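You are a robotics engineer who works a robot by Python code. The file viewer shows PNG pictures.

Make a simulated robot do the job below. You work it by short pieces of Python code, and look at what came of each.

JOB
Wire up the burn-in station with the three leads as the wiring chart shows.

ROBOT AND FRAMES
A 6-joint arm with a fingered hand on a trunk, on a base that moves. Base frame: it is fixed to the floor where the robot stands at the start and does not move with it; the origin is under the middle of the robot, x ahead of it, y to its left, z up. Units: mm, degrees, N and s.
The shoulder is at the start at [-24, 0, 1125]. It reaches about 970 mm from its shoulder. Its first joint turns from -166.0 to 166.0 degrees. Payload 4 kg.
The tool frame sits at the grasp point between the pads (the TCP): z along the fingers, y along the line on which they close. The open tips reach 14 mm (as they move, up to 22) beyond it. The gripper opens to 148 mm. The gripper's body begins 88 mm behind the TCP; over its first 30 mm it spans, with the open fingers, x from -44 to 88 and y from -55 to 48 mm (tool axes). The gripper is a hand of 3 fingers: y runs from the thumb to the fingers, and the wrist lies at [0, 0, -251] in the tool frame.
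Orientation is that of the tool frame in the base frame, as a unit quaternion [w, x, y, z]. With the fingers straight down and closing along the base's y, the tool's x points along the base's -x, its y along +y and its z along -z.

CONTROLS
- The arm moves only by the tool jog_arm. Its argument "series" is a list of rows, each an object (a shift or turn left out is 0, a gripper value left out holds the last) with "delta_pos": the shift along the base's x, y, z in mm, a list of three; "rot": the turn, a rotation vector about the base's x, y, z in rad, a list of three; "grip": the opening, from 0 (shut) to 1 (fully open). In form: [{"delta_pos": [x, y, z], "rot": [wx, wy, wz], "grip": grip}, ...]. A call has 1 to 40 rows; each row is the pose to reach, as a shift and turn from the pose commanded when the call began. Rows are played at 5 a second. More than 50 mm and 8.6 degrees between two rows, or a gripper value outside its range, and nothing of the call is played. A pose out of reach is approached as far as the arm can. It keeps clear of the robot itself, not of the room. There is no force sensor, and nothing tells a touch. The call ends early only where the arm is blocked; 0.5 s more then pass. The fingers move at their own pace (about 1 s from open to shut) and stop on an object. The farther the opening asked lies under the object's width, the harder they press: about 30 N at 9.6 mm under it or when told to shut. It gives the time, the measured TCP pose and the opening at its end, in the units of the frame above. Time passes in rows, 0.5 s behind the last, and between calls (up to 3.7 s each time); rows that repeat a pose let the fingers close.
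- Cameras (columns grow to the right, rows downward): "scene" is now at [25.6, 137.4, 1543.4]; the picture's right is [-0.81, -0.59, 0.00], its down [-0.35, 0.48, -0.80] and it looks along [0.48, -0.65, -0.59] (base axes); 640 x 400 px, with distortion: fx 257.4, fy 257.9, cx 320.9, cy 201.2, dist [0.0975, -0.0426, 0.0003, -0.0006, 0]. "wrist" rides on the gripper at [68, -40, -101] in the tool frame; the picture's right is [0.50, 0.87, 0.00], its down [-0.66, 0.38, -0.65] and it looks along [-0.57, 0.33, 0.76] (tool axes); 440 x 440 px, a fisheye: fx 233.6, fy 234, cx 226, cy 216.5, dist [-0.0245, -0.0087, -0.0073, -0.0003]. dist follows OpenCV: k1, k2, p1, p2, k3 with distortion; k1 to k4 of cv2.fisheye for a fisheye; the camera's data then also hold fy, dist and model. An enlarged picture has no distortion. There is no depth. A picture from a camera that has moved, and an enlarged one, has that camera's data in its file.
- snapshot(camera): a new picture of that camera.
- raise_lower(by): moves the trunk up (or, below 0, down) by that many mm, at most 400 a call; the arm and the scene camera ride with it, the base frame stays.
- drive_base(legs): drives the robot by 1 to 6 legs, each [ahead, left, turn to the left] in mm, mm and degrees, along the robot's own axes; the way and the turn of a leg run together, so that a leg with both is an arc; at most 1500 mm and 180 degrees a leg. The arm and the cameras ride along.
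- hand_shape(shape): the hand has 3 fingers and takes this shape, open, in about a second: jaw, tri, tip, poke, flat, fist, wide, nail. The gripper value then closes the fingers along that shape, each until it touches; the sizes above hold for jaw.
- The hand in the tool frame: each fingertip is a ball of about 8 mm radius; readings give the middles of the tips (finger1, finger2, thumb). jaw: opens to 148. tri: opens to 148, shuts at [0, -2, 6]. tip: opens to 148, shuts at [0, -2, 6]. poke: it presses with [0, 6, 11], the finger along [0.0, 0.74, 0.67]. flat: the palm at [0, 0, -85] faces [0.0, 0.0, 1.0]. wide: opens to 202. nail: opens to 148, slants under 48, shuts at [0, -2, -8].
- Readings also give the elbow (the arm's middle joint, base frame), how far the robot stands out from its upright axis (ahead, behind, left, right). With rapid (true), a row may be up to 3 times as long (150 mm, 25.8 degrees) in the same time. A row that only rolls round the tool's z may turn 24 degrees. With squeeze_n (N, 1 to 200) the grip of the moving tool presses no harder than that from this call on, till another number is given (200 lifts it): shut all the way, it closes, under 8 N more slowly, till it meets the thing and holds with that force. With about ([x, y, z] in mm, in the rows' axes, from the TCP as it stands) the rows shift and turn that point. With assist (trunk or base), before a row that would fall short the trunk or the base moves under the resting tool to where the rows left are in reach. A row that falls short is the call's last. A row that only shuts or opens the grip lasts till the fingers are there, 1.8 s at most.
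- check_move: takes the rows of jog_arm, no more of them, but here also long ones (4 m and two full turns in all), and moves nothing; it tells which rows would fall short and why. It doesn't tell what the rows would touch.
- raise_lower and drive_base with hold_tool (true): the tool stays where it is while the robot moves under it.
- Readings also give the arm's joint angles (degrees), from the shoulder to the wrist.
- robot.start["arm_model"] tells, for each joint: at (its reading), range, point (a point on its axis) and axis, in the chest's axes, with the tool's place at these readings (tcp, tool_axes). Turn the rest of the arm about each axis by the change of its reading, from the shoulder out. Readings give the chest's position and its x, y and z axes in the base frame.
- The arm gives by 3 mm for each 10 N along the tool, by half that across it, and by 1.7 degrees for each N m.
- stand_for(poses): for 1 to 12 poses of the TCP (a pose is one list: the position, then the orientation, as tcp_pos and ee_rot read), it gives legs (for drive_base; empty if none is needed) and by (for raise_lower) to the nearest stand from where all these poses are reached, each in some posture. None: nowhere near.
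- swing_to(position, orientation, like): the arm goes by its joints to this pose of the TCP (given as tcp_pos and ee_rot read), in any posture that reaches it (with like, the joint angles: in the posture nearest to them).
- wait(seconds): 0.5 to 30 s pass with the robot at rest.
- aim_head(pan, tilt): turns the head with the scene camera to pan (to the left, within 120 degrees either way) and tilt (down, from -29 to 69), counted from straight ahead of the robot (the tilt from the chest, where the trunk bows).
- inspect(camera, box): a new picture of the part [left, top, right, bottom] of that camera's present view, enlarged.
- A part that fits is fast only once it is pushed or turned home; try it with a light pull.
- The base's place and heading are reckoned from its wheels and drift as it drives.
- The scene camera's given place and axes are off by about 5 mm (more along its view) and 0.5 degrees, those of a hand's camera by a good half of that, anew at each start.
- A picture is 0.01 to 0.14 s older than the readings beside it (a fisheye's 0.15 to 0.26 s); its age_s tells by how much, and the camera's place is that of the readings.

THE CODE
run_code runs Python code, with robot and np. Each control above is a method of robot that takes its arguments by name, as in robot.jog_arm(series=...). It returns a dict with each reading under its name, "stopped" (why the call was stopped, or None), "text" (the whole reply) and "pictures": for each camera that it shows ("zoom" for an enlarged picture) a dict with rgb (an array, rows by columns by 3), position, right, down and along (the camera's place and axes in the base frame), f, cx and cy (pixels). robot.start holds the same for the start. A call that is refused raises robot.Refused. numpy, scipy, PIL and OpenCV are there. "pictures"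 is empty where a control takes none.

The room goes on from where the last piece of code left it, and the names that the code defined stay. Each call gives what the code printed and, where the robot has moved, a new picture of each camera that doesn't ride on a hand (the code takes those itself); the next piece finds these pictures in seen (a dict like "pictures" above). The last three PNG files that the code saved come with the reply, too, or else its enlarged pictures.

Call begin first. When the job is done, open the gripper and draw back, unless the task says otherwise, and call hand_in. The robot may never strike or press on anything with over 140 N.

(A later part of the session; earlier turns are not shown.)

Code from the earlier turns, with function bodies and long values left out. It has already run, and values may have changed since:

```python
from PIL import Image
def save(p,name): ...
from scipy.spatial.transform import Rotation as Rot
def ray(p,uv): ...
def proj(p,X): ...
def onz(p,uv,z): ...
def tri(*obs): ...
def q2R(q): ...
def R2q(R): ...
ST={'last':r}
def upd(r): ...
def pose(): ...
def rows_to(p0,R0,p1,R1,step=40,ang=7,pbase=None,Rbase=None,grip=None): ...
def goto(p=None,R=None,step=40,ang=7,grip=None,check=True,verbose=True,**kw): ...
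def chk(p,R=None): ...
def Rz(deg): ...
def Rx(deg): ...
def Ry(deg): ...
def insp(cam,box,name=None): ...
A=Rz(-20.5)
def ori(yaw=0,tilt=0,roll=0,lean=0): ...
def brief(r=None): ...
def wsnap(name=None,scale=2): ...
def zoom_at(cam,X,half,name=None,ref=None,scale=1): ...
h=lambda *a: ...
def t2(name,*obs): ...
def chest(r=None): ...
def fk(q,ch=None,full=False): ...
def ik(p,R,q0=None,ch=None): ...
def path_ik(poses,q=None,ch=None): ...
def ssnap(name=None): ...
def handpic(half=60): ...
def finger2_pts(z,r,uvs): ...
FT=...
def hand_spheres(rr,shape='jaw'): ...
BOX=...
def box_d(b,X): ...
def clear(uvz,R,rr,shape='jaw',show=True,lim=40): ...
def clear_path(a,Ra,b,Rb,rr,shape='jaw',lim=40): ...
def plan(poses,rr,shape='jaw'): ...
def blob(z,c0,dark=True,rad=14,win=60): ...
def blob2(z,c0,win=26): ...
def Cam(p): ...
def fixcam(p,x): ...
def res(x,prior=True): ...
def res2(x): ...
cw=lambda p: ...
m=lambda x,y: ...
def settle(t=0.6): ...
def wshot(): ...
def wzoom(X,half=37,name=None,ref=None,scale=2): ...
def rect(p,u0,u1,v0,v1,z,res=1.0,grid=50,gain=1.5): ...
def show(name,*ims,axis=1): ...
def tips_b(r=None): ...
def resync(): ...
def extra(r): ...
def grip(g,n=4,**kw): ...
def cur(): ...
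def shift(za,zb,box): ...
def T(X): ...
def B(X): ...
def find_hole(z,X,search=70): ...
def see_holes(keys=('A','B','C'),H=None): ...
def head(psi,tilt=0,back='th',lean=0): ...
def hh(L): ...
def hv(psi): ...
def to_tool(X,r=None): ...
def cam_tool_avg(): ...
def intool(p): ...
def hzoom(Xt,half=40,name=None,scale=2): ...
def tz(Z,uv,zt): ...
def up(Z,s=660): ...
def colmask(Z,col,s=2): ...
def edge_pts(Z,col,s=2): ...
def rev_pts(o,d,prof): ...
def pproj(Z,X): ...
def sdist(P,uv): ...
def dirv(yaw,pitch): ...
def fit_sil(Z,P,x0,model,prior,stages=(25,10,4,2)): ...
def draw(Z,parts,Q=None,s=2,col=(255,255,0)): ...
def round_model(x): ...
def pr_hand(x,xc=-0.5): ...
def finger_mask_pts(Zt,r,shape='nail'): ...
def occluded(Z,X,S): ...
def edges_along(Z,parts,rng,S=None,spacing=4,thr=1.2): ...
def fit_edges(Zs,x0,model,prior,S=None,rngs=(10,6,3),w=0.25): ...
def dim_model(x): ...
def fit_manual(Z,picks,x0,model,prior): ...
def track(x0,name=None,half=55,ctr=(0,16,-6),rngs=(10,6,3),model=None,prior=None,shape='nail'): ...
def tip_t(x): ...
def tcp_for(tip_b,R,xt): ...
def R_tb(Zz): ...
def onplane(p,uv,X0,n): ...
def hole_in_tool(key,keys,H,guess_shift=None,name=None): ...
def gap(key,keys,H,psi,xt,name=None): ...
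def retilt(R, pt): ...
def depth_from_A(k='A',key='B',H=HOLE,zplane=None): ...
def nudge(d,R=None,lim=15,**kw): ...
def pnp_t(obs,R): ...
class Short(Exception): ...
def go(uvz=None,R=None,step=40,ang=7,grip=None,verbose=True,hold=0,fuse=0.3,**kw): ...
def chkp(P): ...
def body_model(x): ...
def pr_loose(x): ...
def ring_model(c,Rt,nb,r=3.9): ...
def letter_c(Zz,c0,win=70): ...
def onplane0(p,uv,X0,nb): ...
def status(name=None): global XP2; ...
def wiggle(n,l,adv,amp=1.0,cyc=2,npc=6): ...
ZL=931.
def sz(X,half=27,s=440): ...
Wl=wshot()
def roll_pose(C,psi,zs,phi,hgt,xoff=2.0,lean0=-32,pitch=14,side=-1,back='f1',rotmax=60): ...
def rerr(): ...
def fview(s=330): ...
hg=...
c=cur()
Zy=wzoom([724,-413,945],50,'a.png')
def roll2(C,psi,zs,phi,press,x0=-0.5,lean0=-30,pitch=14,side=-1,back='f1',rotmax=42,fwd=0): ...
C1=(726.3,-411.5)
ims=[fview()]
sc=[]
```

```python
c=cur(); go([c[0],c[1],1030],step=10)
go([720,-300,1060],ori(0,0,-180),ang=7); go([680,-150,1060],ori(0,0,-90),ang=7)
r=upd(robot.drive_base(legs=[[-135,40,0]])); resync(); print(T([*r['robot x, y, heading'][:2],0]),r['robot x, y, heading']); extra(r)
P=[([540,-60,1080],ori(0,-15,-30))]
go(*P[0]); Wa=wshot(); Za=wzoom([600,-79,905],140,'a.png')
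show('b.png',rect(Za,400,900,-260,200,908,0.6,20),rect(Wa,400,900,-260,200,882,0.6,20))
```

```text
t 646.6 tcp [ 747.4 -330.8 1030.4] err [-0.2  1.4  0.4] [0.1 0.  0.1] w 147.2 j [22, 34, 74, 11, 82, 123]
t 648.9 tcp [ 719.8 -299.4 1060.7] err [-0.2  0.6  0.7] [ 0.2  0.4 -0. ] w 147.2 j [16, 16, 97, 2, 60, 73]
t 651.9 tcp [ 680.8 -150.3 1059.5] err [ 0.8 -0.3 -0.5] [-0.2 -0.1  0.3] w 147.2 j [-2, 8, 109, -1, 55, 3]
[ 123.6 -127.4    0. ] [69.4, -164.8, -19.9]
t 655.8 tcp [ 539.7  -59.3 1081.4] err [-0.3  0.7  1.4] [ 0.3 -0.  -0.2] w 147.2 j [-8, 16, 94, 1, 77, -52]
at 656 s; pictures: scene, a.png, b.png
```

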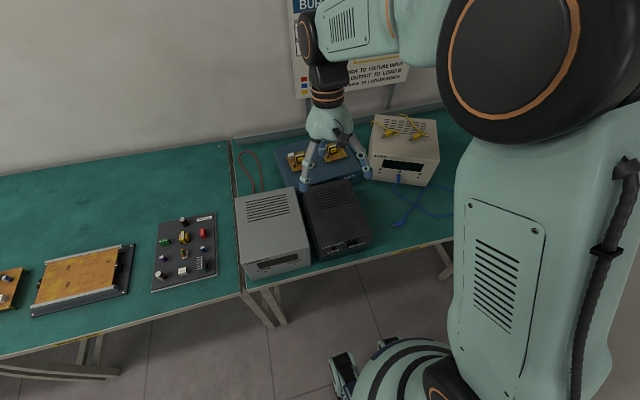

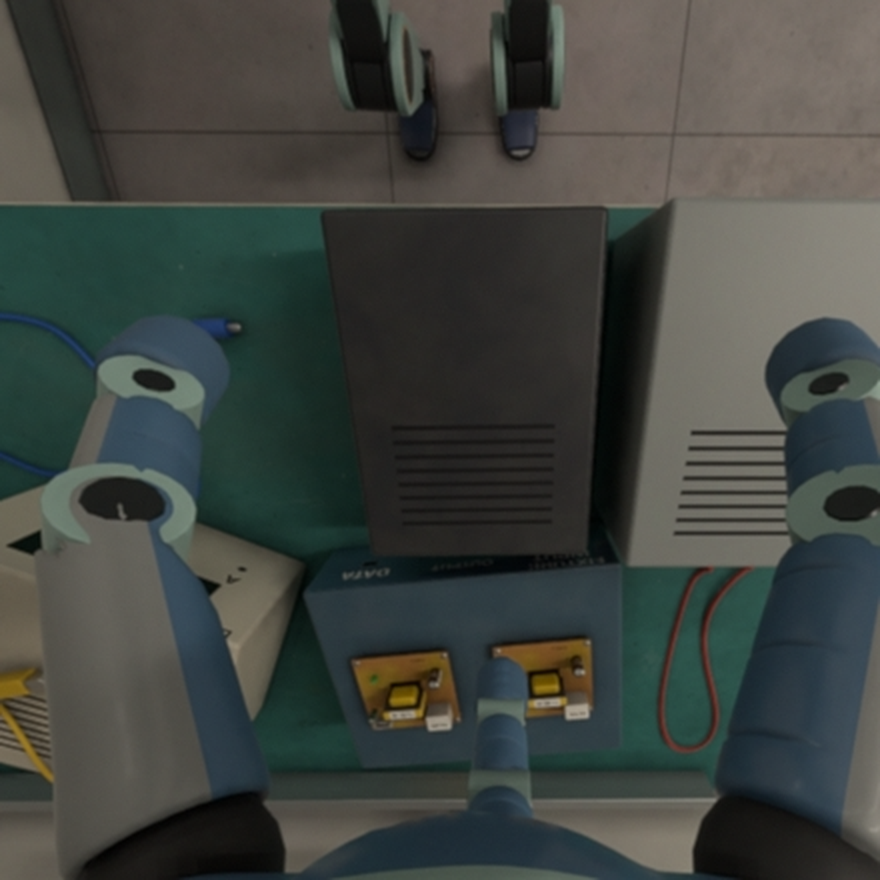

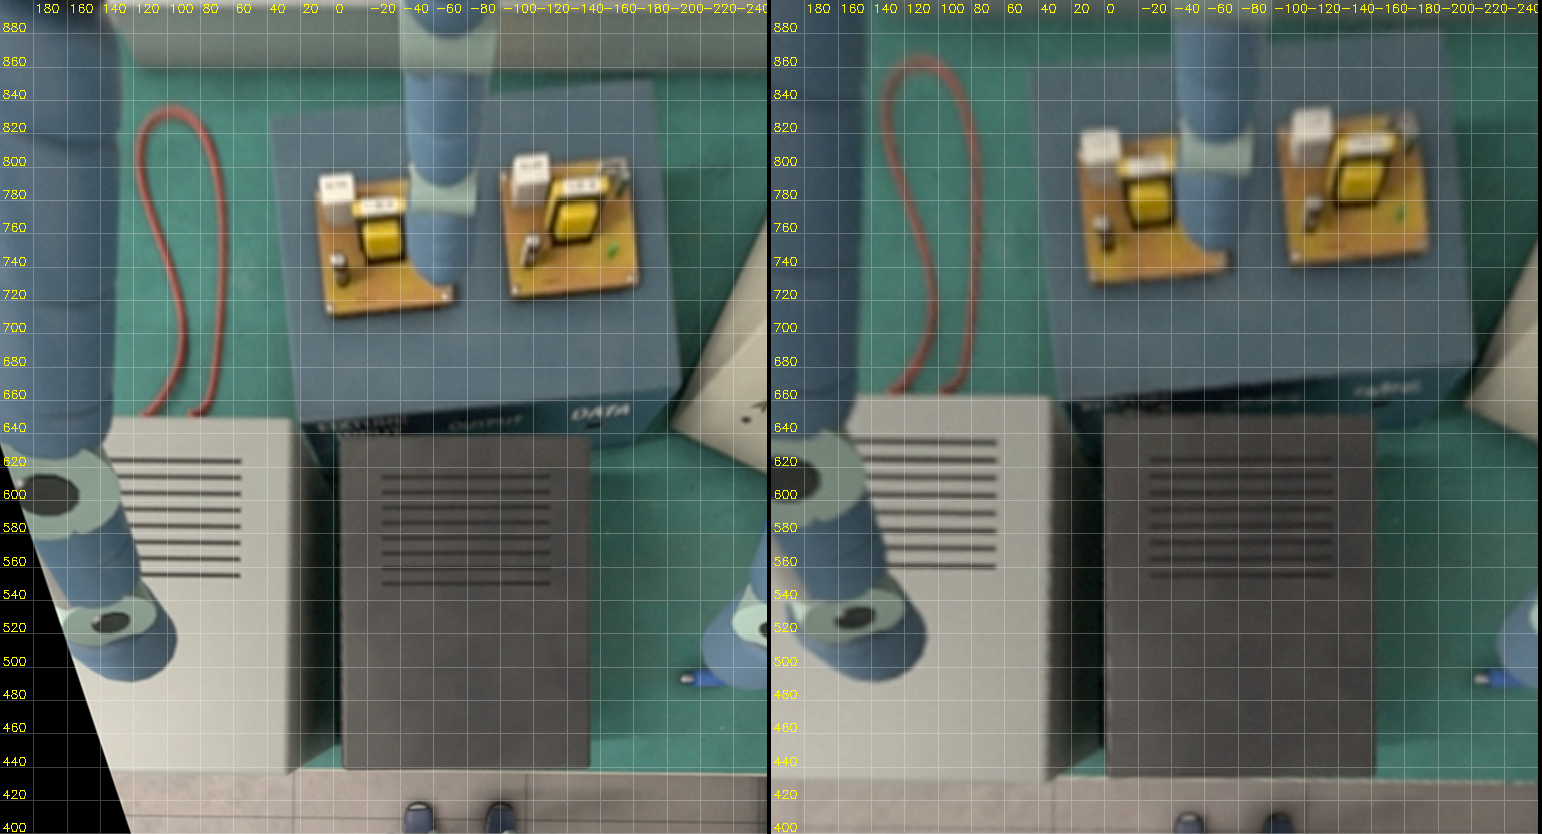

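```python
import inspect as _i
Sx=ssnap()
save('a.png',Image.fromarray(Sx['rgb']).resize((1280,800),Image.LANCZOS)) if False else None
Image.fromarray(Sx['rgb']).resize((1280,800),Image.LANCZOS).save('a.png')
W=wshot() if False else wsnap()
Image.fromarray(W['rgb']).resize((880,880),Image.LANCZOS).save('b.png')
```

```text
at 656 s; pictures: a.png, b.png
```

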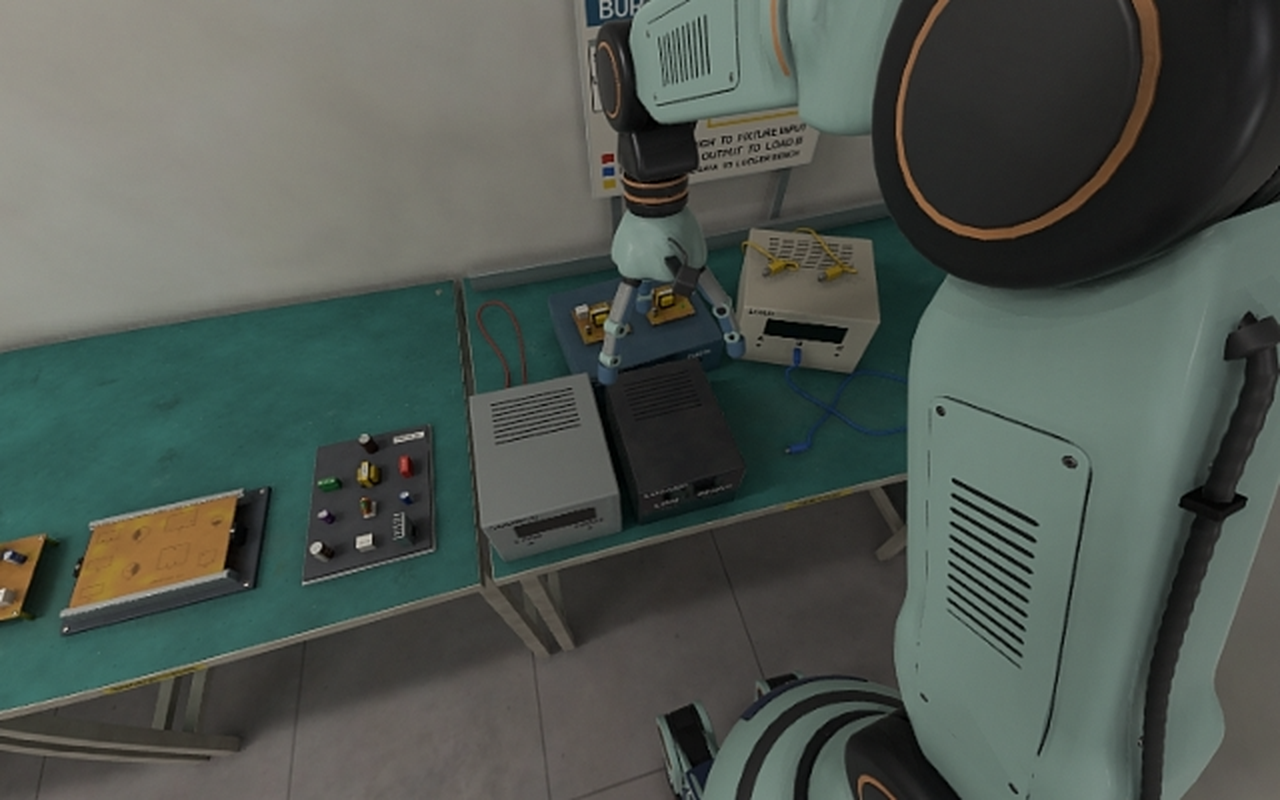

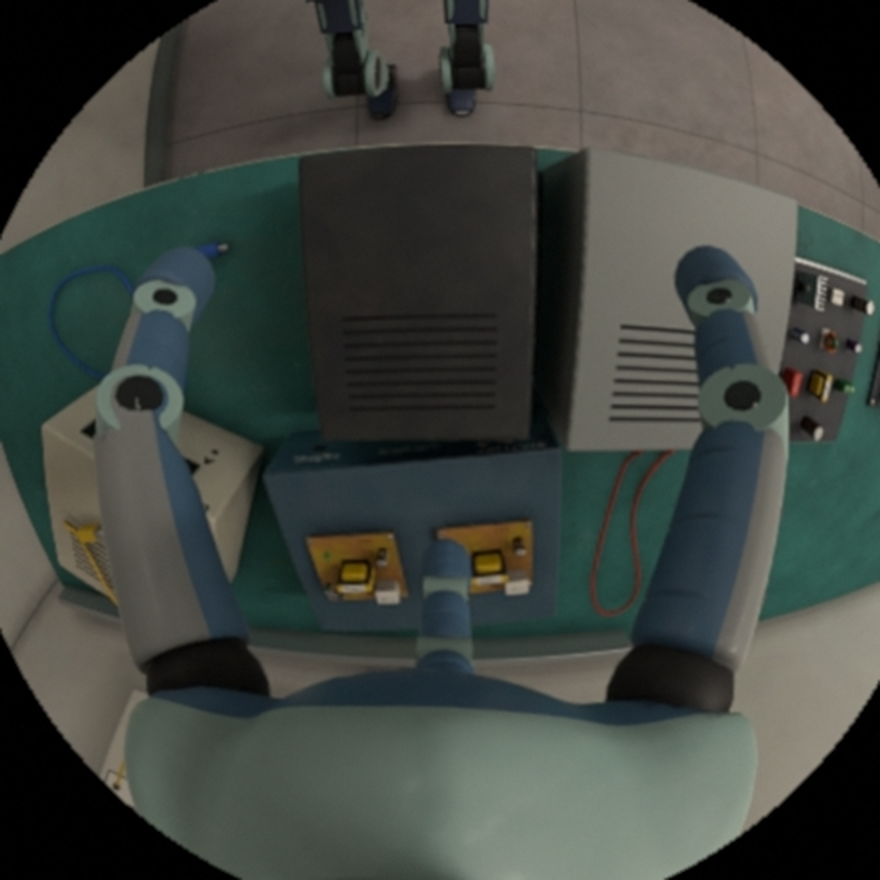

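```python
Z1=zoom_at('scene',[439,-80,840],45,None,Sx); Z2=zoom_at('scene',[436,100,850],50,None,Sx)
show('a.png',up(Z1,1000),up(Z2,1000),axis=0)
print(FT)
```

```text
{'jaw': array([[  6. ,  37. , -37.5,  20. ,  -9. ,   6. ],
       [ 17. ,  44.3, -38.4,  30. ,  -8. ,   6. ],
       [ 26.4,  49.6, -40. ,  39. ,  -8. ,   6. ],
       [ 50. ,  58. , -43. ,  58. , -10. ,   6. ],
       [ 82. ,  64. , -46. ,  76. , -14. ,   6. ],
       [ 96. ,  71. , -52. ,  87. , -22. ,  -3. ],
       [108. ,  77. , -60. ,  95. , -30. , -11. ]]), 'nail': array([[  6. ,  47. , -39. ,  25. , -14. ,  -8. ],
       [ 17. ,  53. , -41.5,  35. , -13.3,  -8. ],
       [ 30. ,  60. , -45. ,  47. , -15. ,  -8. ],
       [ 52. ,  58. , -43. ,  59. , -10. ,   6. ],
       [ 82. ,  64. , -46. ,  76. , -14. ,   6. ]])}
at 656 s; pictures: a.png
```

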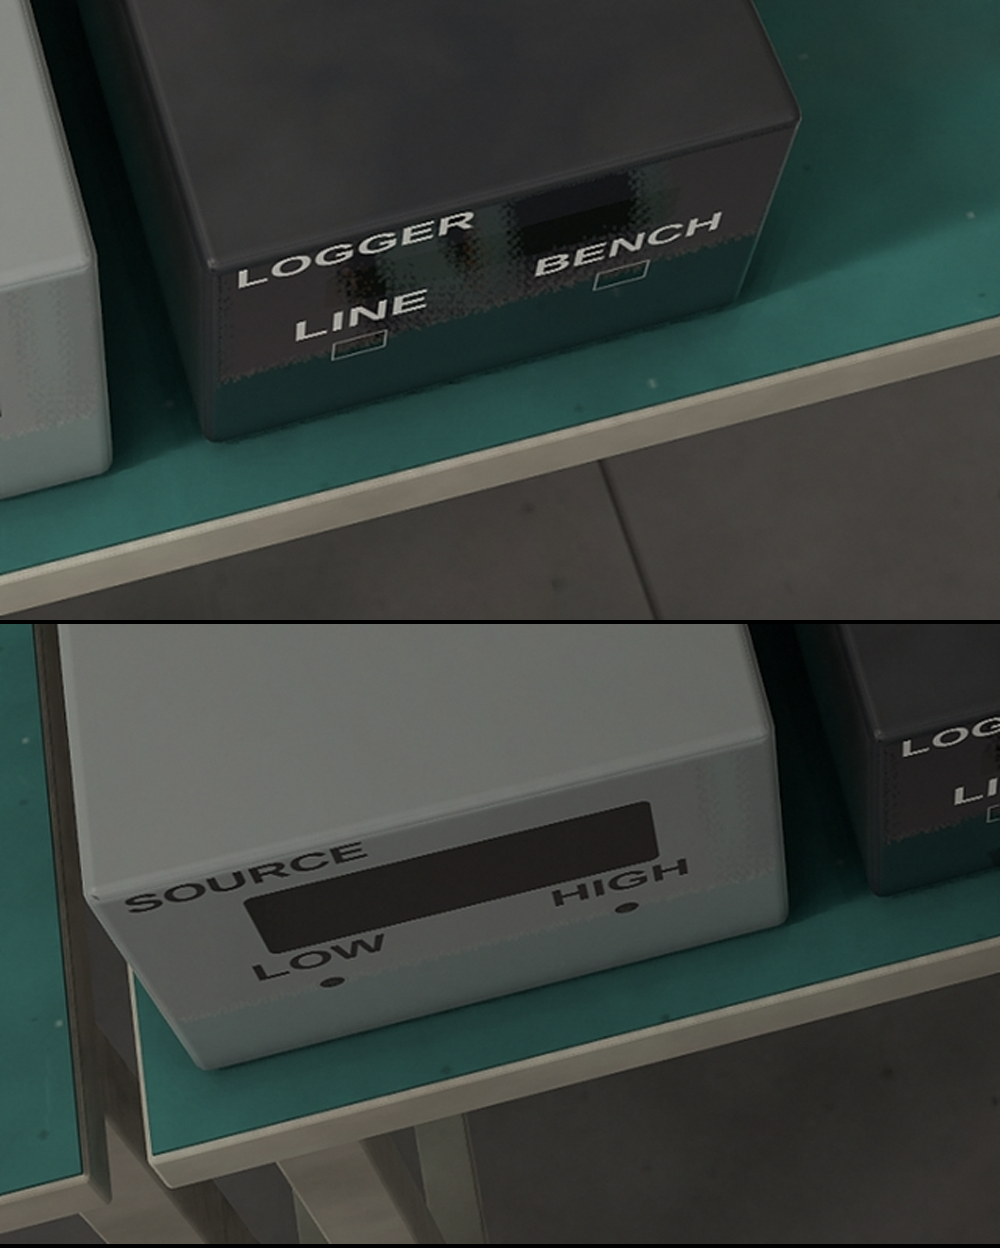

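```python
L_=[]
for k,v_ in list(globals().items()):
    if isinstance(v_,dict) and 'rgb' in v_ and 'position' in v_:
        L_.append((round(float(T(v_['position'])[2])),k,T(v_['position']).round().tolist(),(np.array(v_['along'])@A).round(2).tolist(),round(v_['f'])))
for x_ in sorted(L_)[:25]: print(x_)
```

```text
(-105, 'Zt', [83.0, -9.0, -105.0], [-0.65, 0.11, 0.76], 890)
(905, 'Z1_', [456.0, -324.0, 905.0], [0.49, 0.42, -0.76], 890)
(921, 'Z2_', [457.0, -325.0, 921.0], [0.49, 0.43, -0.76], 890)
(929, 'Zr', [602.0, -238.0, 929.0], [0.2, -0.72, -0.66], 1641)
(929, 'Zw', [602.0, -238.0, 929.0], [0.2, -0.72, -0.66], 1330)
(930, 'Z', [458.0, -337.0, 930.0], [0.51, 0.42, -0.75], 882)
(930, 'w', [605.0, -245.0, 930.0], [0.15, -0.7, -0.7], 234)
(955, 'Zp1', [456.0, -332.0, 955.0], [0.51, 0.42, -0.75], 1300)
(977, 'Zp2', [469.0, -207.0, 977.0], [0.42, -0.5, -0.76], 1247)
(978, 'zb', [457.0, -261.0, 978.0], [0.73, -0.27, -0.63], 1341)
(1034, 'Wy', [941.0, -66.0, 1034.0], [-0.28, -0.59, -0.76], 234)
(1035, 'W3', [443.0, -329.0, 1035.0], [0.66, -0.0, -0.76], 234)
(1035, 'Z5', [443.0, -329.0, 1035.0], [0.66, -0.0, -0.76], 885)
(1035, 'Z6', [443.0, -329.0, 1035.0], [0.66, -0.0, -0.76], 553)
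(1056, 'w1', [499.0, -397.0, 1056.0], [0.5, 0.49, -0.71], 234)
(1056, 'w2', [499.0, -397.0, 1056.0], [0.5, 0.49, -0.71], 234)
(1106, 'Zb_', [777.0, -274.0, 1106.0], [-0.33, -0.57, -0.76], 724)
(1111, 'Wy2', [854.0, 54.0, 1111.0], [0.01, -0.59, -0.81], 234)
(1111, 'Zy2', [854.0, 54.0, 1111.0], [0.01, -0.59, -0.81], 1294)
(1111, 'Zy3', [854.0, 54.0, 1111.0], [0.01, -0.59, -0.81], 190)
(1116, 'Wl', [667.0, -376.0, 1116.0], [0.54, 0.37, -0.76], 234)
(1123, 'W2', [581.0, -66.0, 1123.0], [0.65, 0.0, -0.76], 234)
(1123, 'Z4', [581.0, -66.0, 1123.0], [0.65, 0.0, -0.76], 400)
(1127, 'Zy', [723.0, -401.0, 1127.0], [-0.16, 0.49, -0.86], 538)
(1127, 'zq', [578.0, -64.0, 1127.0], [0.65, 0.0, -0.76], 400)
at 656 s; pictures: none, as the robot has not moved
```

```python
R1=ori(-20,0,-30); R2=ori(-20,40,-30)
P=[((420,30,1060),R1),((370,30,950),ori(-20,25,-30)),((375,30,815),R2)]
plan(P,10,'jaw'); chkp(P)
```

```text
[ 420.   30. 1060.] [-27.9  -3.1   0.  124.5  -4.5  52.   -9.2] True
   clear {}
[370.  30. 950.] [-49.7   4.5   0.  149.5 -70.3  31.1  74.2] False
   clear {}
[375.  30. 815.] [ -56.5   43.     0.   148.1 -114.7   51.   137.4] False
   clear {'source': (37.7, 'f2.1'), 'table': (25.4, 'f2.2')}
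6 would fall short: row 4, 5, 6 (row 4: joint 3 at its end (1 is at the shoulder); short by 16.0 mm and 3.0 degrees; the last pose is in reach with the trunk moved by -250.0 mm; with assist the robot looks for a place from which the rows are in reach)
at 656 s; pictures: scene
```

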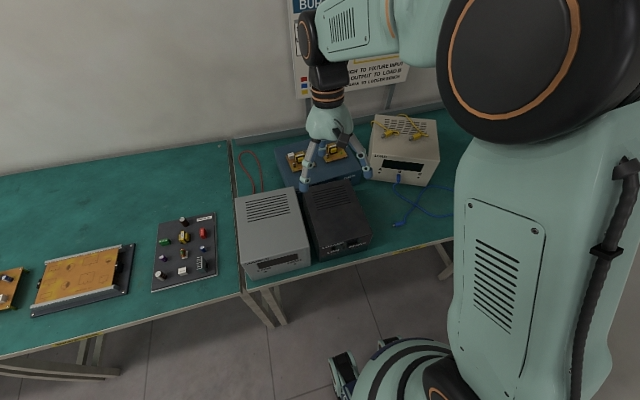

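```python
r=upd(robot.drive_base(legs=[[-70,0,0]])); resync(); print(r['stopped'],r['robot x, y, heading'],T(np.r_[r['robot x, y, heading'][:2],0]),cur())
R1=ori(-20,0,-30); R2=ori(-20,35,-30)
P=[((430,30,1060),R1),((385,30,950),ori(-20,15,-30)),((380,30,815),R2)]
plan(P,10,'jaw'); chkp(P)
```

```text
None [1.7, -137.5, -19.9] [  50.6 -125.5    0. ] [ 471.9  -59.5 1080.7]
[ 430.   30. 1060.] [-22.6   6.7   0.  111.7  -3.6  54.6 -15. ] True
   clear {}
[385.  30. 950.] [-32.2   9.8   0.  134.3 -39.6  25.3  27.6] True
   clear {'source': (33.2, 'f2.2')}
[380.  30. 815.] [ -42.1   38.6    0.   140.5 -119.6   41.7  122.7] True
   clear {'source': (22.4, 'f2.1'), 'logger': (34.7, 'f2.1'), 'table': (20.4, 'f2.2')}
6 every row is in reach
at 658 s; pictures: scene
```

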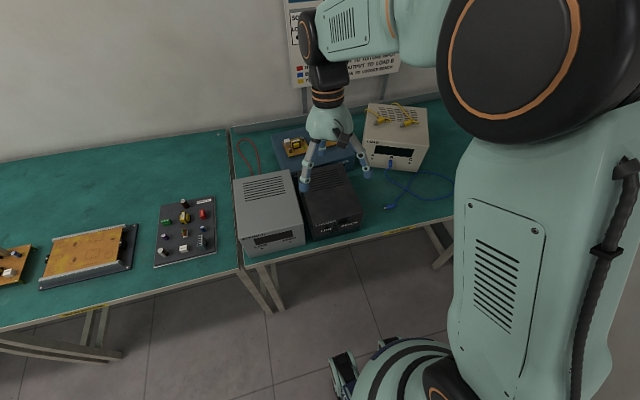

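```python
go(P[0][0],P[0][1],grip=0.03); grip(0.03,2)
go((380,30,950),P[1][1]); Wf1=wshot()
Zf1=wzoom([436,57,850],45); Zf1b=wzoom([439,-80,850],45)
go((370,30,815),R2,step=25); Wf2=wshot()
Zf2=wzoom([439,-80,830],55); Zf2b=wzoom([436,57,850],45)
show('a.png',up(Wf1,660),up(Wf2,660))
show('b.png',up(Zf1,660),up(Zf1b,660))
show('c.png',up(Zf2b,660),up(Zf2,660))
```

```text
t 659.3 tcp [ 428.    30.3 1061.6] err [-2.   0.3  1.6] [ 0.2 -0.3 -0.1] w 82.1 j [-23, 6, 112, -4, 54, -15]
w 13.6 [[9.1, 4.5, 4.8], [-9.2, 5.1, 5.2], [0.1, -15.9, 5.3]] tcp [ 428.1   30.1 1061.6]
t 661.8 tcp [379.   28.4 948.9] err [-1.  -1.6 -1.1] [0.  0.1 0. ] w 4.7 j [-32, 9, 135, -40, 25, 28]
t 663.9 tcp [370.1  29.9 814.2] err [ 0.1 -0.1 -0.8] [-0.1  0.1 -0.2] w 4.9 j [-43, 39, 142, -119, 42, 124]
at 664 s; pictures: scene, a.png, b.png, c.png
```

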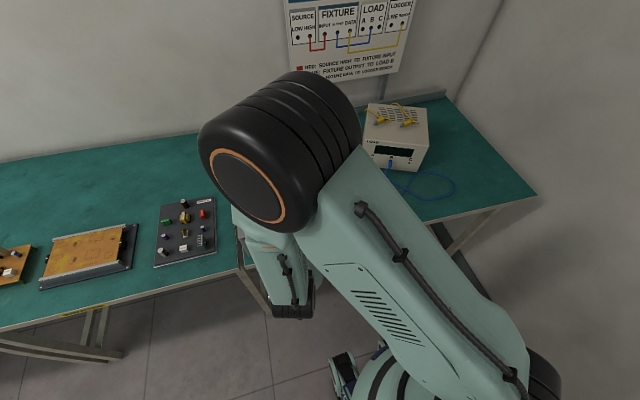

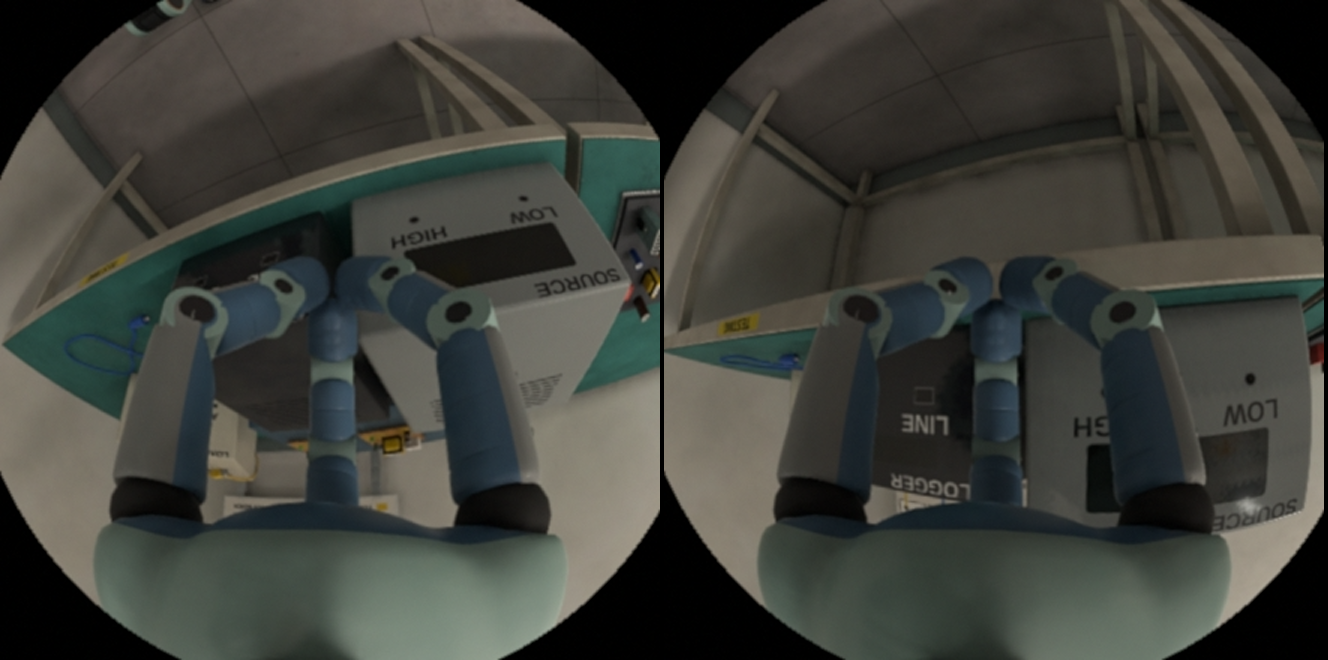

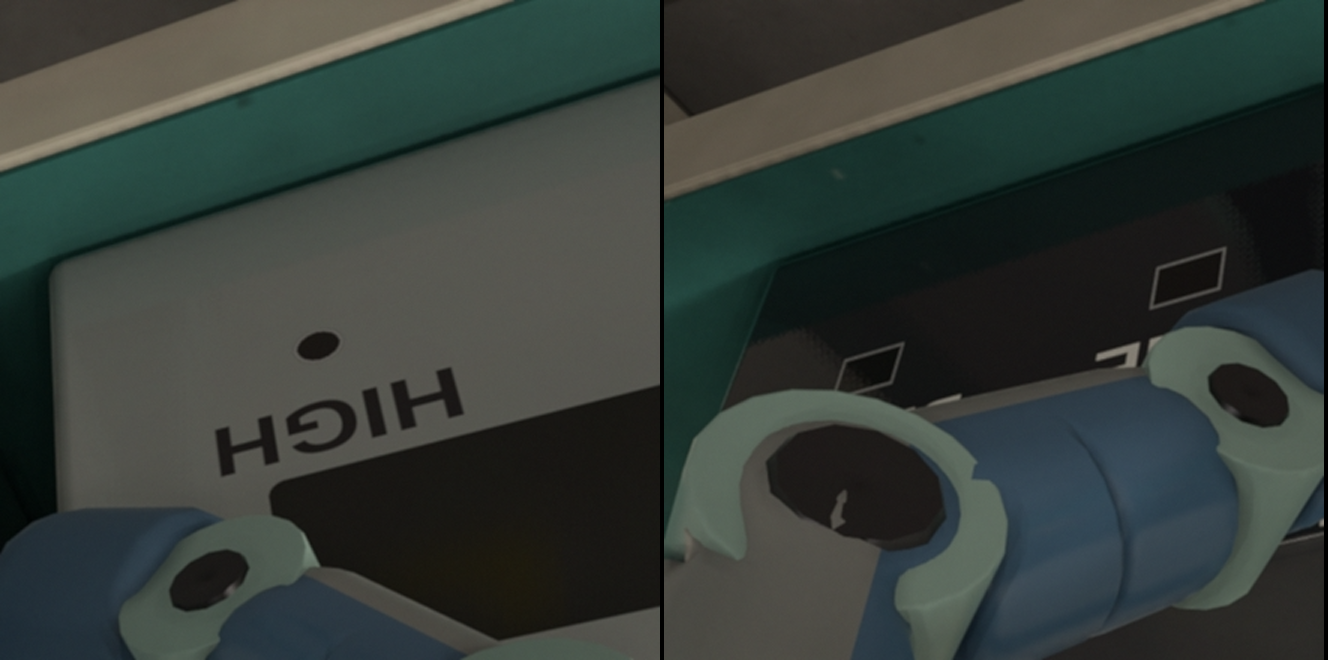

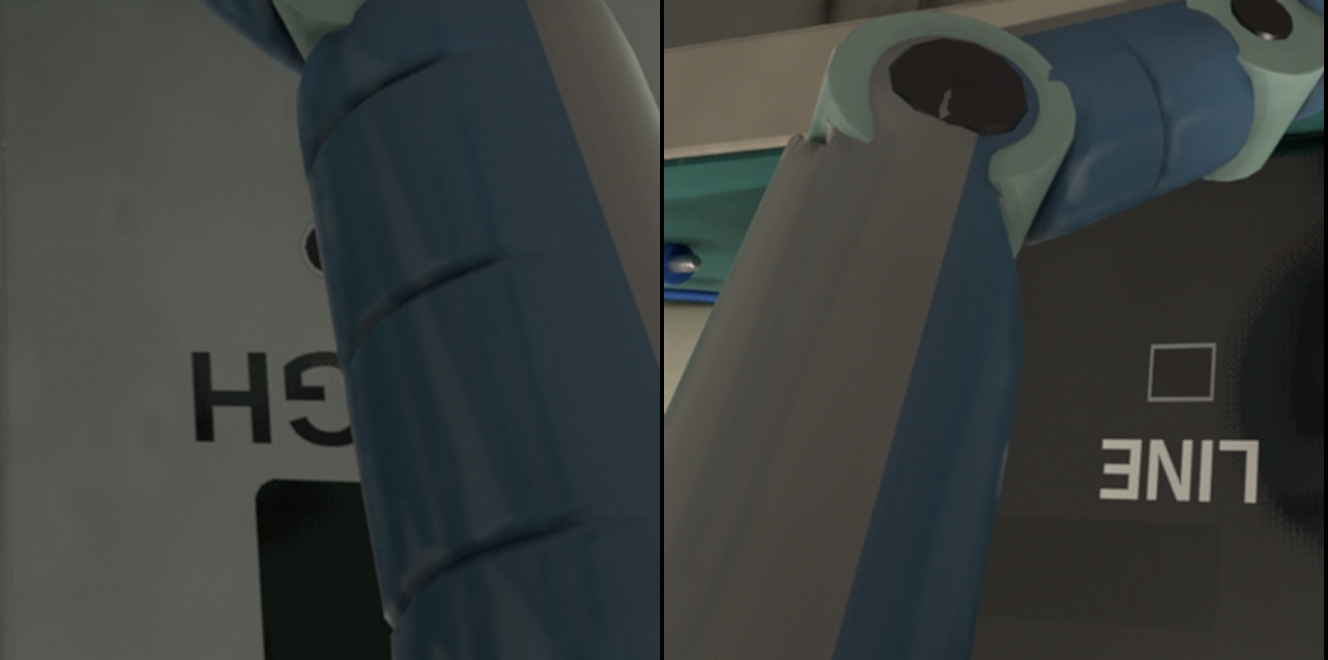

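```python
P=[((335,10,780),R2)]; plan(P,45,'jaw')
if chkp(P):
    go((335,20,815),R2); go((335,10,780),R2,grip=0.5); grip(0.5,2); Wf3=wshot()
    Zf3=wzoom([439,-60,820],45); Zf3b=wzoom([436,80,820],60)
    show('a.png',up(Wf3,660)); show('c.png',up(Zf3,660),up(Zf3b,660)); print(T(Wf3['position']))
```

```text
[335.  10. 780.] [ -44.8   46.6    0.   145.  -127.5   48.5  137.7] True
   clear {'source': (18.0, 'f2.2'), 'logger': (23.8, 'f2.2'), 'table': (22.0, 'f2.2')}
1 every row is in reach
t 665.1 tcp [335.1  19.  815.7] err [ 0.1 -1.   0.7] [ 0.   0.2 -0.1] w 4.9 j [-47, 39, 147, -121, 45, 131]
t 666.5 tcp [337.2  10.6 781.6] err [2.2 0.6 1.6] [ 0.   0.2 -0.1] w 73.4 j [-45, 46, 145, -127, 48, 137]
w 73.4 [[39.5, 22.0, 5.6], [-39.0, 23.7, 6.2], [0.0, -45.6, 5.9]] tcp [337.   10.3 781.5]
[216.8  56.1 820.3]
at 668 s; pictures: scene, a.png, c.png
```

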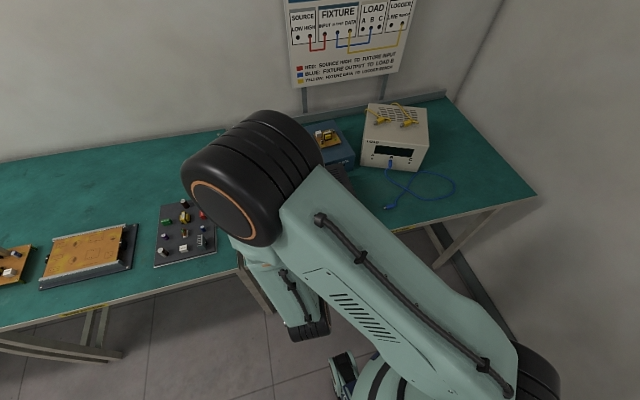

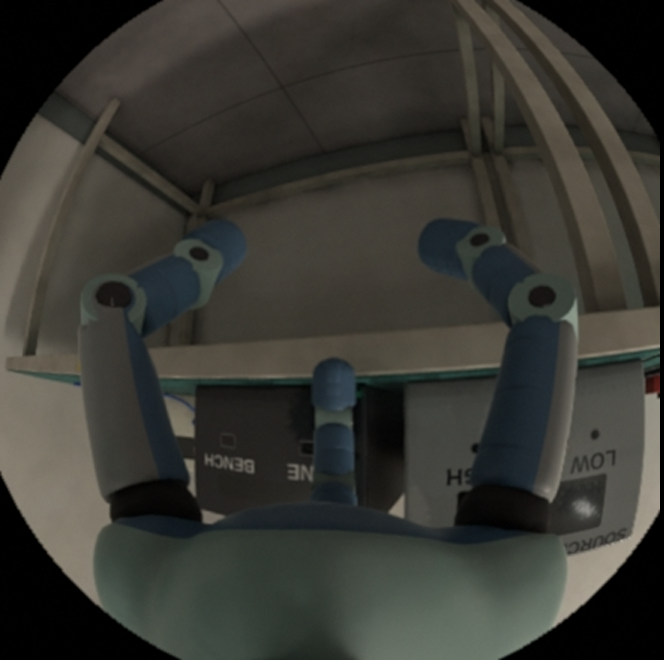

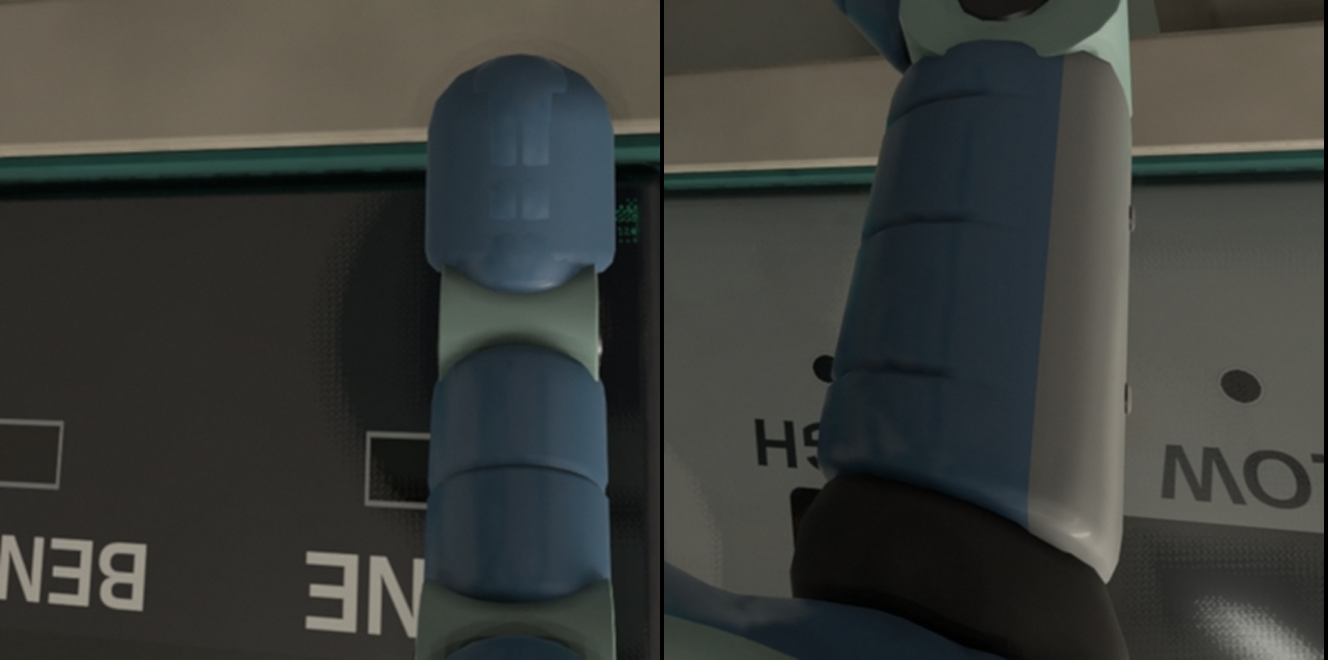

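```python
h6=lambda *a:(np.array(a,float)+0.5)/1.5-0.5
HIGH=t2('HIGH',(Zf1,h6(318,346)),(Zf2b,h6(325,249)))
LOW=t2('LOW',(Wf1,h6(523,198)),(Wf2,h6(586,379)),(Zf3b,h6(577,386)))
LINE=t2('LINE',(Zf1b,h6(524,278)),(Zf2,h6(518,372)))
BENCH=t2('BENCH',(Zf1b,h6(206,369)),(Wf3,h6(228,441)))
for p_ in [(1152-664,345),(1215-664,344),(1214-664,400),(1149-664,400)]: print(onplane(Zf2,h6(*p_),LINE,np.array([1,0,0.])))
go((335,20,830),R2,grip=0.03); go((380,30,950),ori(-20,15,-30)); go((440,-20,1060),R1); go((540,-79,1060),ori(0,0,-30),grip=1)
Wl=wshot(); Image.fromarray(rect(Wl,400,700,-220,80,908,0.4,20)).save('a.png'); Image.fromarray(rect(Wl,400,700,-220,80,930,0.4,20)).save('b.png')
```

```text
HIGH [435.8  64.6 846.4] [0.0, 0.0]
LOW [435.4 144.4 846.5] [0.7, 1.0, 0.2]
LINE [435.5 -44.3 845.7] [0.3, 0.3]
BENCH [ 435.  -114.8  845.3] [0.8, 0.8]
[435.5 -50.9 840.5]
[435.5 -37.  840.7]
[435.5 -36.7 850.9]
[435.5 -50.9 850.8]
SHORT/STOPPED None [337.7  20.4 821.5]
  !! out of reach, approached as far as the arm can: row 2 (row 2: joint 3 at its end (1 is at the shoulder); short by 9.0 mm and 0.0 degrees)
Traceback (most recent call last):
  File "code112", line 7, in <module>
    go((335,20,830),R2,grip=0.03); go((380,30,950),ori(-20,15,-30)); go((440,-20,1060),R1); go((540,-79,1060),ori(0,0,-30),grip=1)
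    ~~^^^^^^^^^^^^^^^^^^^^^^^^^^^
  File "code60", line 15, in go
    resync(); print('SHORT/STOPPED',r['stopped'],T(pm)); extra(r); raise Short()
                                                                   ^^^^^^^^^^^^^
Short
at 669 s; pictures: scene
```

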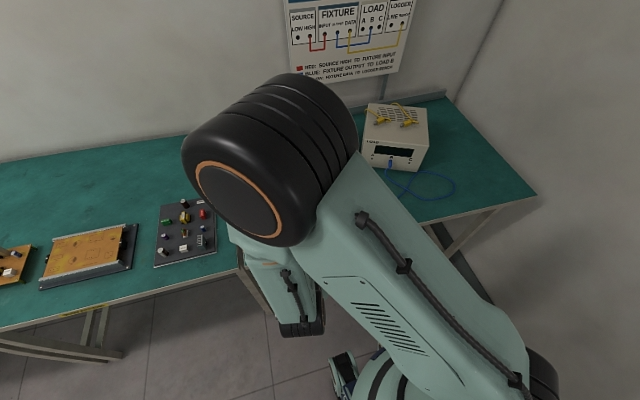

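```python
grip(0.03,3); go((372,30,825),R2); go((380,30,950),ori(-20,15,-30)); go((440,-20,1060),R1); go((540,-79,1060),ori(0,0,-30),grip=1)
Wl=wshot(); Image.fromarray(rect(Wl,400,700,-220,80,908,0.4,20)).save('a.png'); Image.fromarray(rect(Wl,400,700,-220,80,930,0.4,20)).save('b.png')
```

```text
w 3.7 [[9.1, 5.6, 5.9], [-9.3, 4.4, 5.7], [-0.7, -10.0, 5.5]] tcp [337.7  20.6 821.4]
t 670.2 tcp [370.8  29.2 824.7] err [-1.2 -0.8 -0.3] [-0.1 -0.3 -0.2] w 3.7 j [-43, 37, 142, -118, 42, 122]
t 672.0 tcp [379.7  30.3 948.4] err [-0.3  0.3 -1.6] [ 0.3 -0.3 -0.1] w 3.5 j [-33, 9, 135, -41, 25, 29]
t 673.3 tcp [ 440.8  -19.7 1059.6] err [ 0.8  0.3 -0.4] [0.  0.  0.3] w 3.5 j [-15, 6, 113, -2, 54, -23]
t 675.0 tcp [ 540.1  -79.9 1057.7] err [ 0.1 -0.9 -2.3] [-0.2 -0.2 -0.2] w 147.1 j [-5, 18, 95, -1, 60, -53]
at 676 s; pictures: scene, a.png, b.png
```

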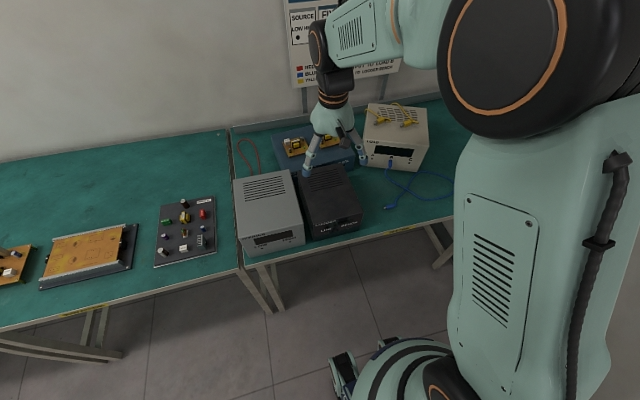

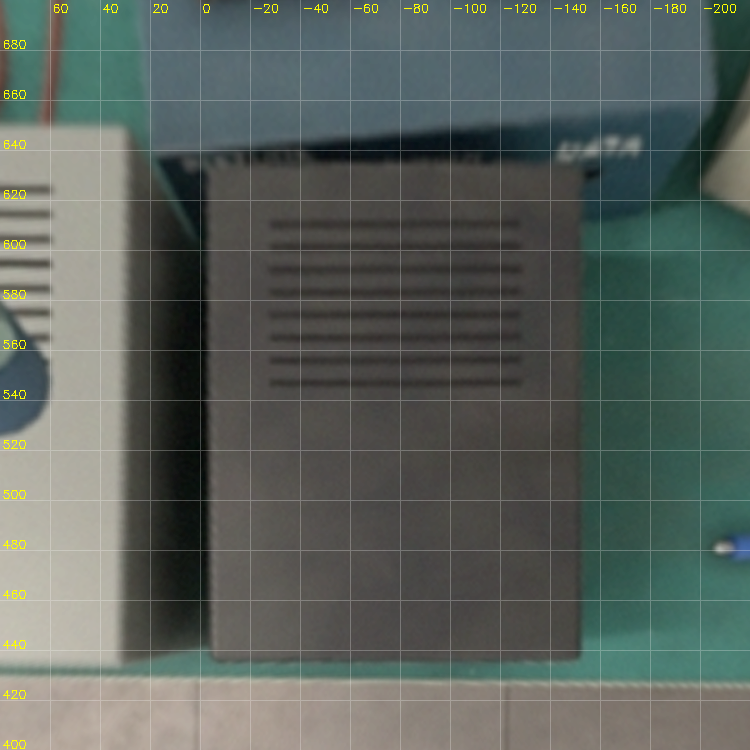

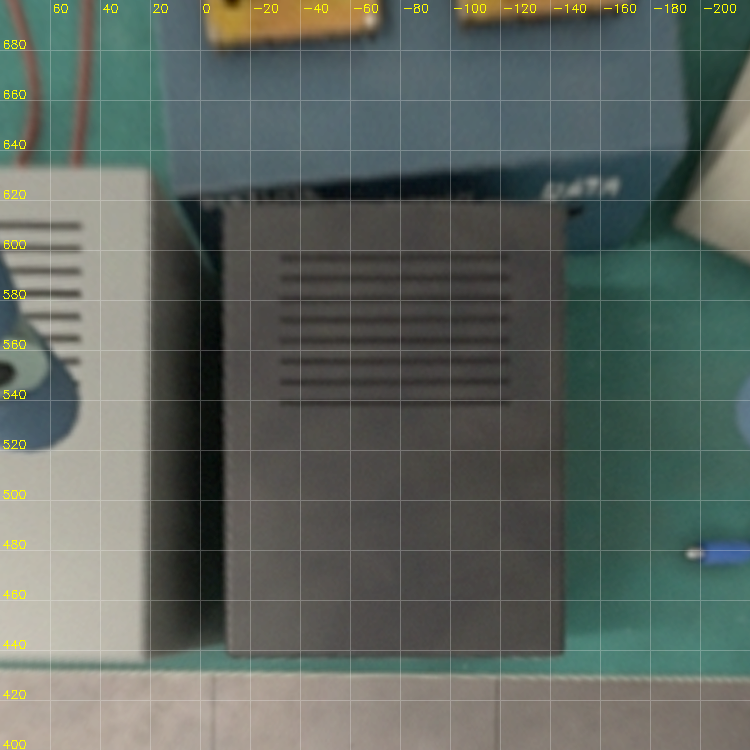

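```python
BOX['logger']['c']=[535,-78.3]; BOX['source']['c']=[535,104.5]
Rh=head(0,-20); rr=55
pt=np.array([0,rr/2,6.])
a0=tcp_for((649,-78.3,960),Rh,pt); a1=tcp_for((649,-78.3,895),Rh,pt); a2=a1+[-70,0,0]
print(a0,a1)
P=[(a0+[-30,0,40],head(0,-10)),(a0,Rh),(a1,Rh)]
plan(P,rr,'jaw'); chkp(P+[(a2,Rh)])
```

```text
[625.2 -78.3 975. ] [625.2 -78.3 910. ]
[ 595.2  -78.3 1015. ] [-4.5 35.2  0.  72.5  0.3 74.7  4.9] True
   clear {}
[625.2 -78.3 975. ] [-3.9 52.2  0.  48.3  1.  91.9  4.3] True
   clear {}
[625.2 -78.3 910. ] [-3.9 56.4  0.  50.7  1.  85.2  4.2] True
   clear {'logger': (4.7, 'f1.2'), 'fixture': (9.4, 'f1.2')}
7 every row is in reach
at 676 s; pictures: scene
```

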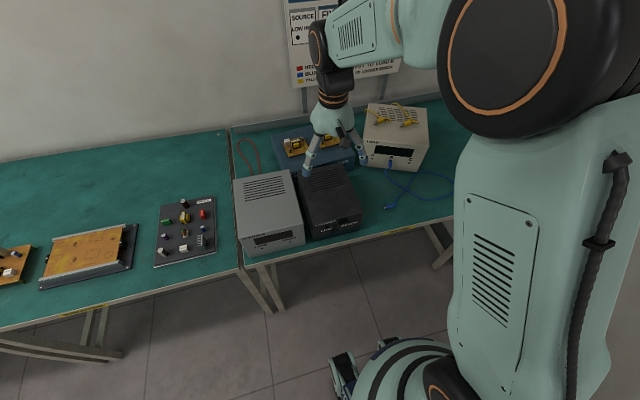

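```python
g55=(2*(55-8))/148
go(P[0][0],P[0][1],grip=g55,squeeze_n=200); go(a0,Rh); r=settle(); print(r['fingertips'],tips_b())
go(a1+[0,0,22],Rh,step=15); settle(); print(tips_b()); W1=wshot()
Sx=ssnap(); Z1=zoom_at('scene',[635,-78,900],50,None,Sx)
show('a.png',up(W1,660),up(Z1,900))
```

```text
t 677.9 tcp [ 592.8  -79.5 1016.5] err [-2.4 -1.2  1.5] [0.2 0.1 0.3] w 93.8 j [-4, 35, 73, 0, 75, 4]
t 678.8 tcp [624.4 -79.6 975.8] err [-0.8 -1.3  0.8] [ 0.1  0.1 -0. ] w 93.8 j [-4, 52, 48, 1, 92, 4]
[[47.3, 27.4, 5.8], [-48.6, 27.3, 6.5], [-0.6, -55.2, 6.0]] [[ 648.5  -32.3  961.2]
 [ 647.8 -128.2  960.2]
 [ 570.6  -80.   989. ]]
t 680.4 tcp [625.1 -77.1 933. ] err [-0.1  1.2  1. ] [ 0.2 -0.  -0.2] w 93.8 j [-4, 55, 50, 1, 88, 4]
[[ 649.3  -30.2  918. ]
 [ 648.6 -126.1  917. ]
 [ 571.4  -77.9  945.8]]
at 682 s; pictures: scene, a.png
```

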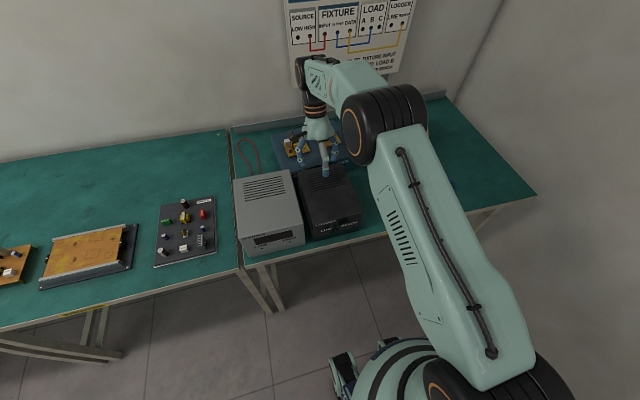

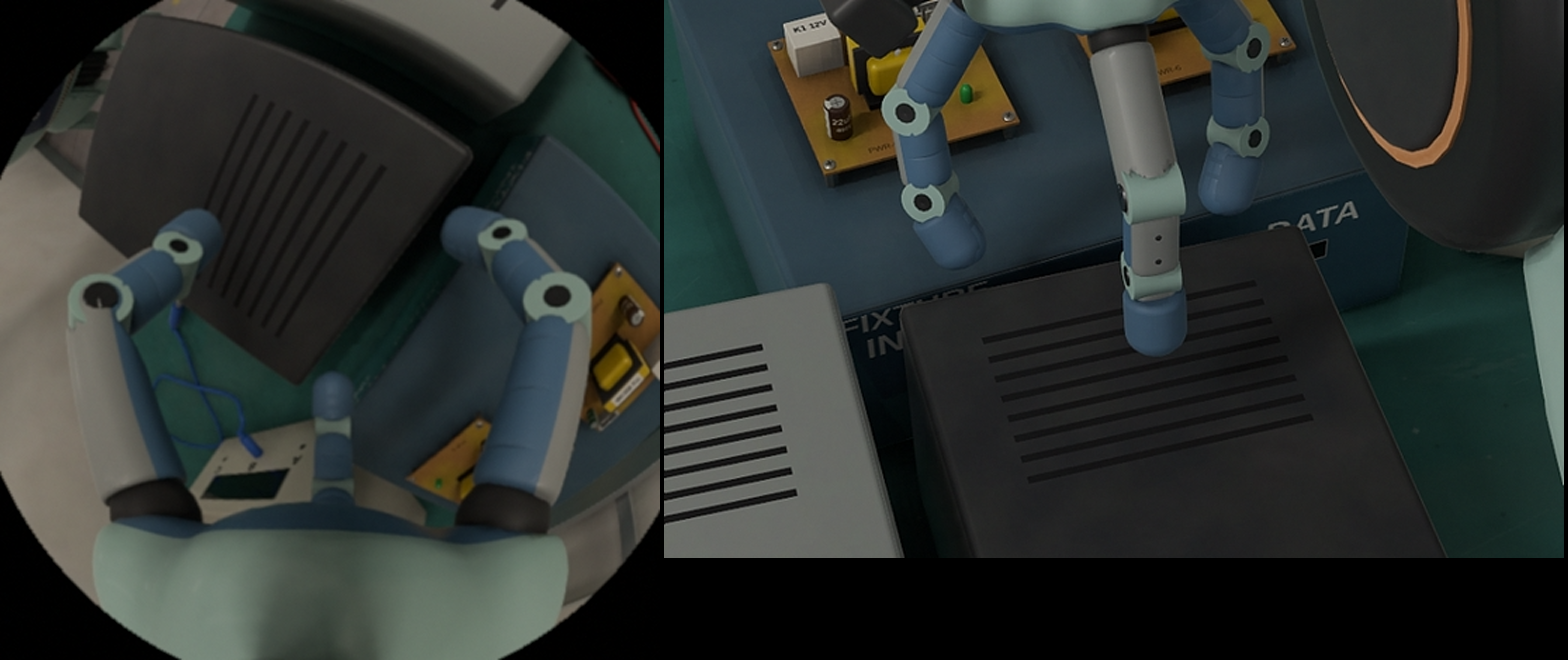

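```python
go(a1,Rh,step=6,fuse=0); settle(); print(tips_b())
go(a1+[-15,0,0],Rh,step=3,fuse=0); print(tips_b())
r=go(a1+[-30,0,0],Rh,step=3,fuse=0); print(tips_b(),r['fingertips']); W1=wshot()
Sx=ssnap(); Z1=zoom_at('scene',[535,-78,880],70,None,Sx)
show('a.png',up(W1,660),up(Z1,900))
```

```text
t 682.6 tcp [626.5 -78.4 910.2] err [ 1.3 -0.1  0.2] [-0.3  0.2  0. ] w 93.8 j [-4, 57, 50, 1, 86, 4]
[[ 650.1  -31.3  895.5]
 [ 649.8 -127.2  895.2]
 [ 572.5  -79.1  923.8]]
t 684.9 tcp [614.3 -78.3 909.7] err [ 4.   0.  -0.3] [-0.5 -0.5  0.1] w 97.7 j [-4, 53, 57, 1, 82, 4]
[[ 642.1  -30.6  892.9]
 [ 642.3 -126.4  894.4]
 [ 560.2  -78.8  922.5]]
t 686.6 tcp [602.9 -79.5 910. ] err [ 7.7 -1.2 -0. ] [-0.  -1.1  0.1] w 96.4 j [-4, 50, 63, 1, 78, 4]
[[ 626.4  -31.1  895.2]
 [ 627.3 -128.6  894.4]
 [ 548.7  -80.2  922.2]] [[48.4, 27.1, 6.3], [-49.1, 28.1, 6.9], [-0.6, -55.2, 6.0]]
at 687 s; pictures: scene, a.png
```

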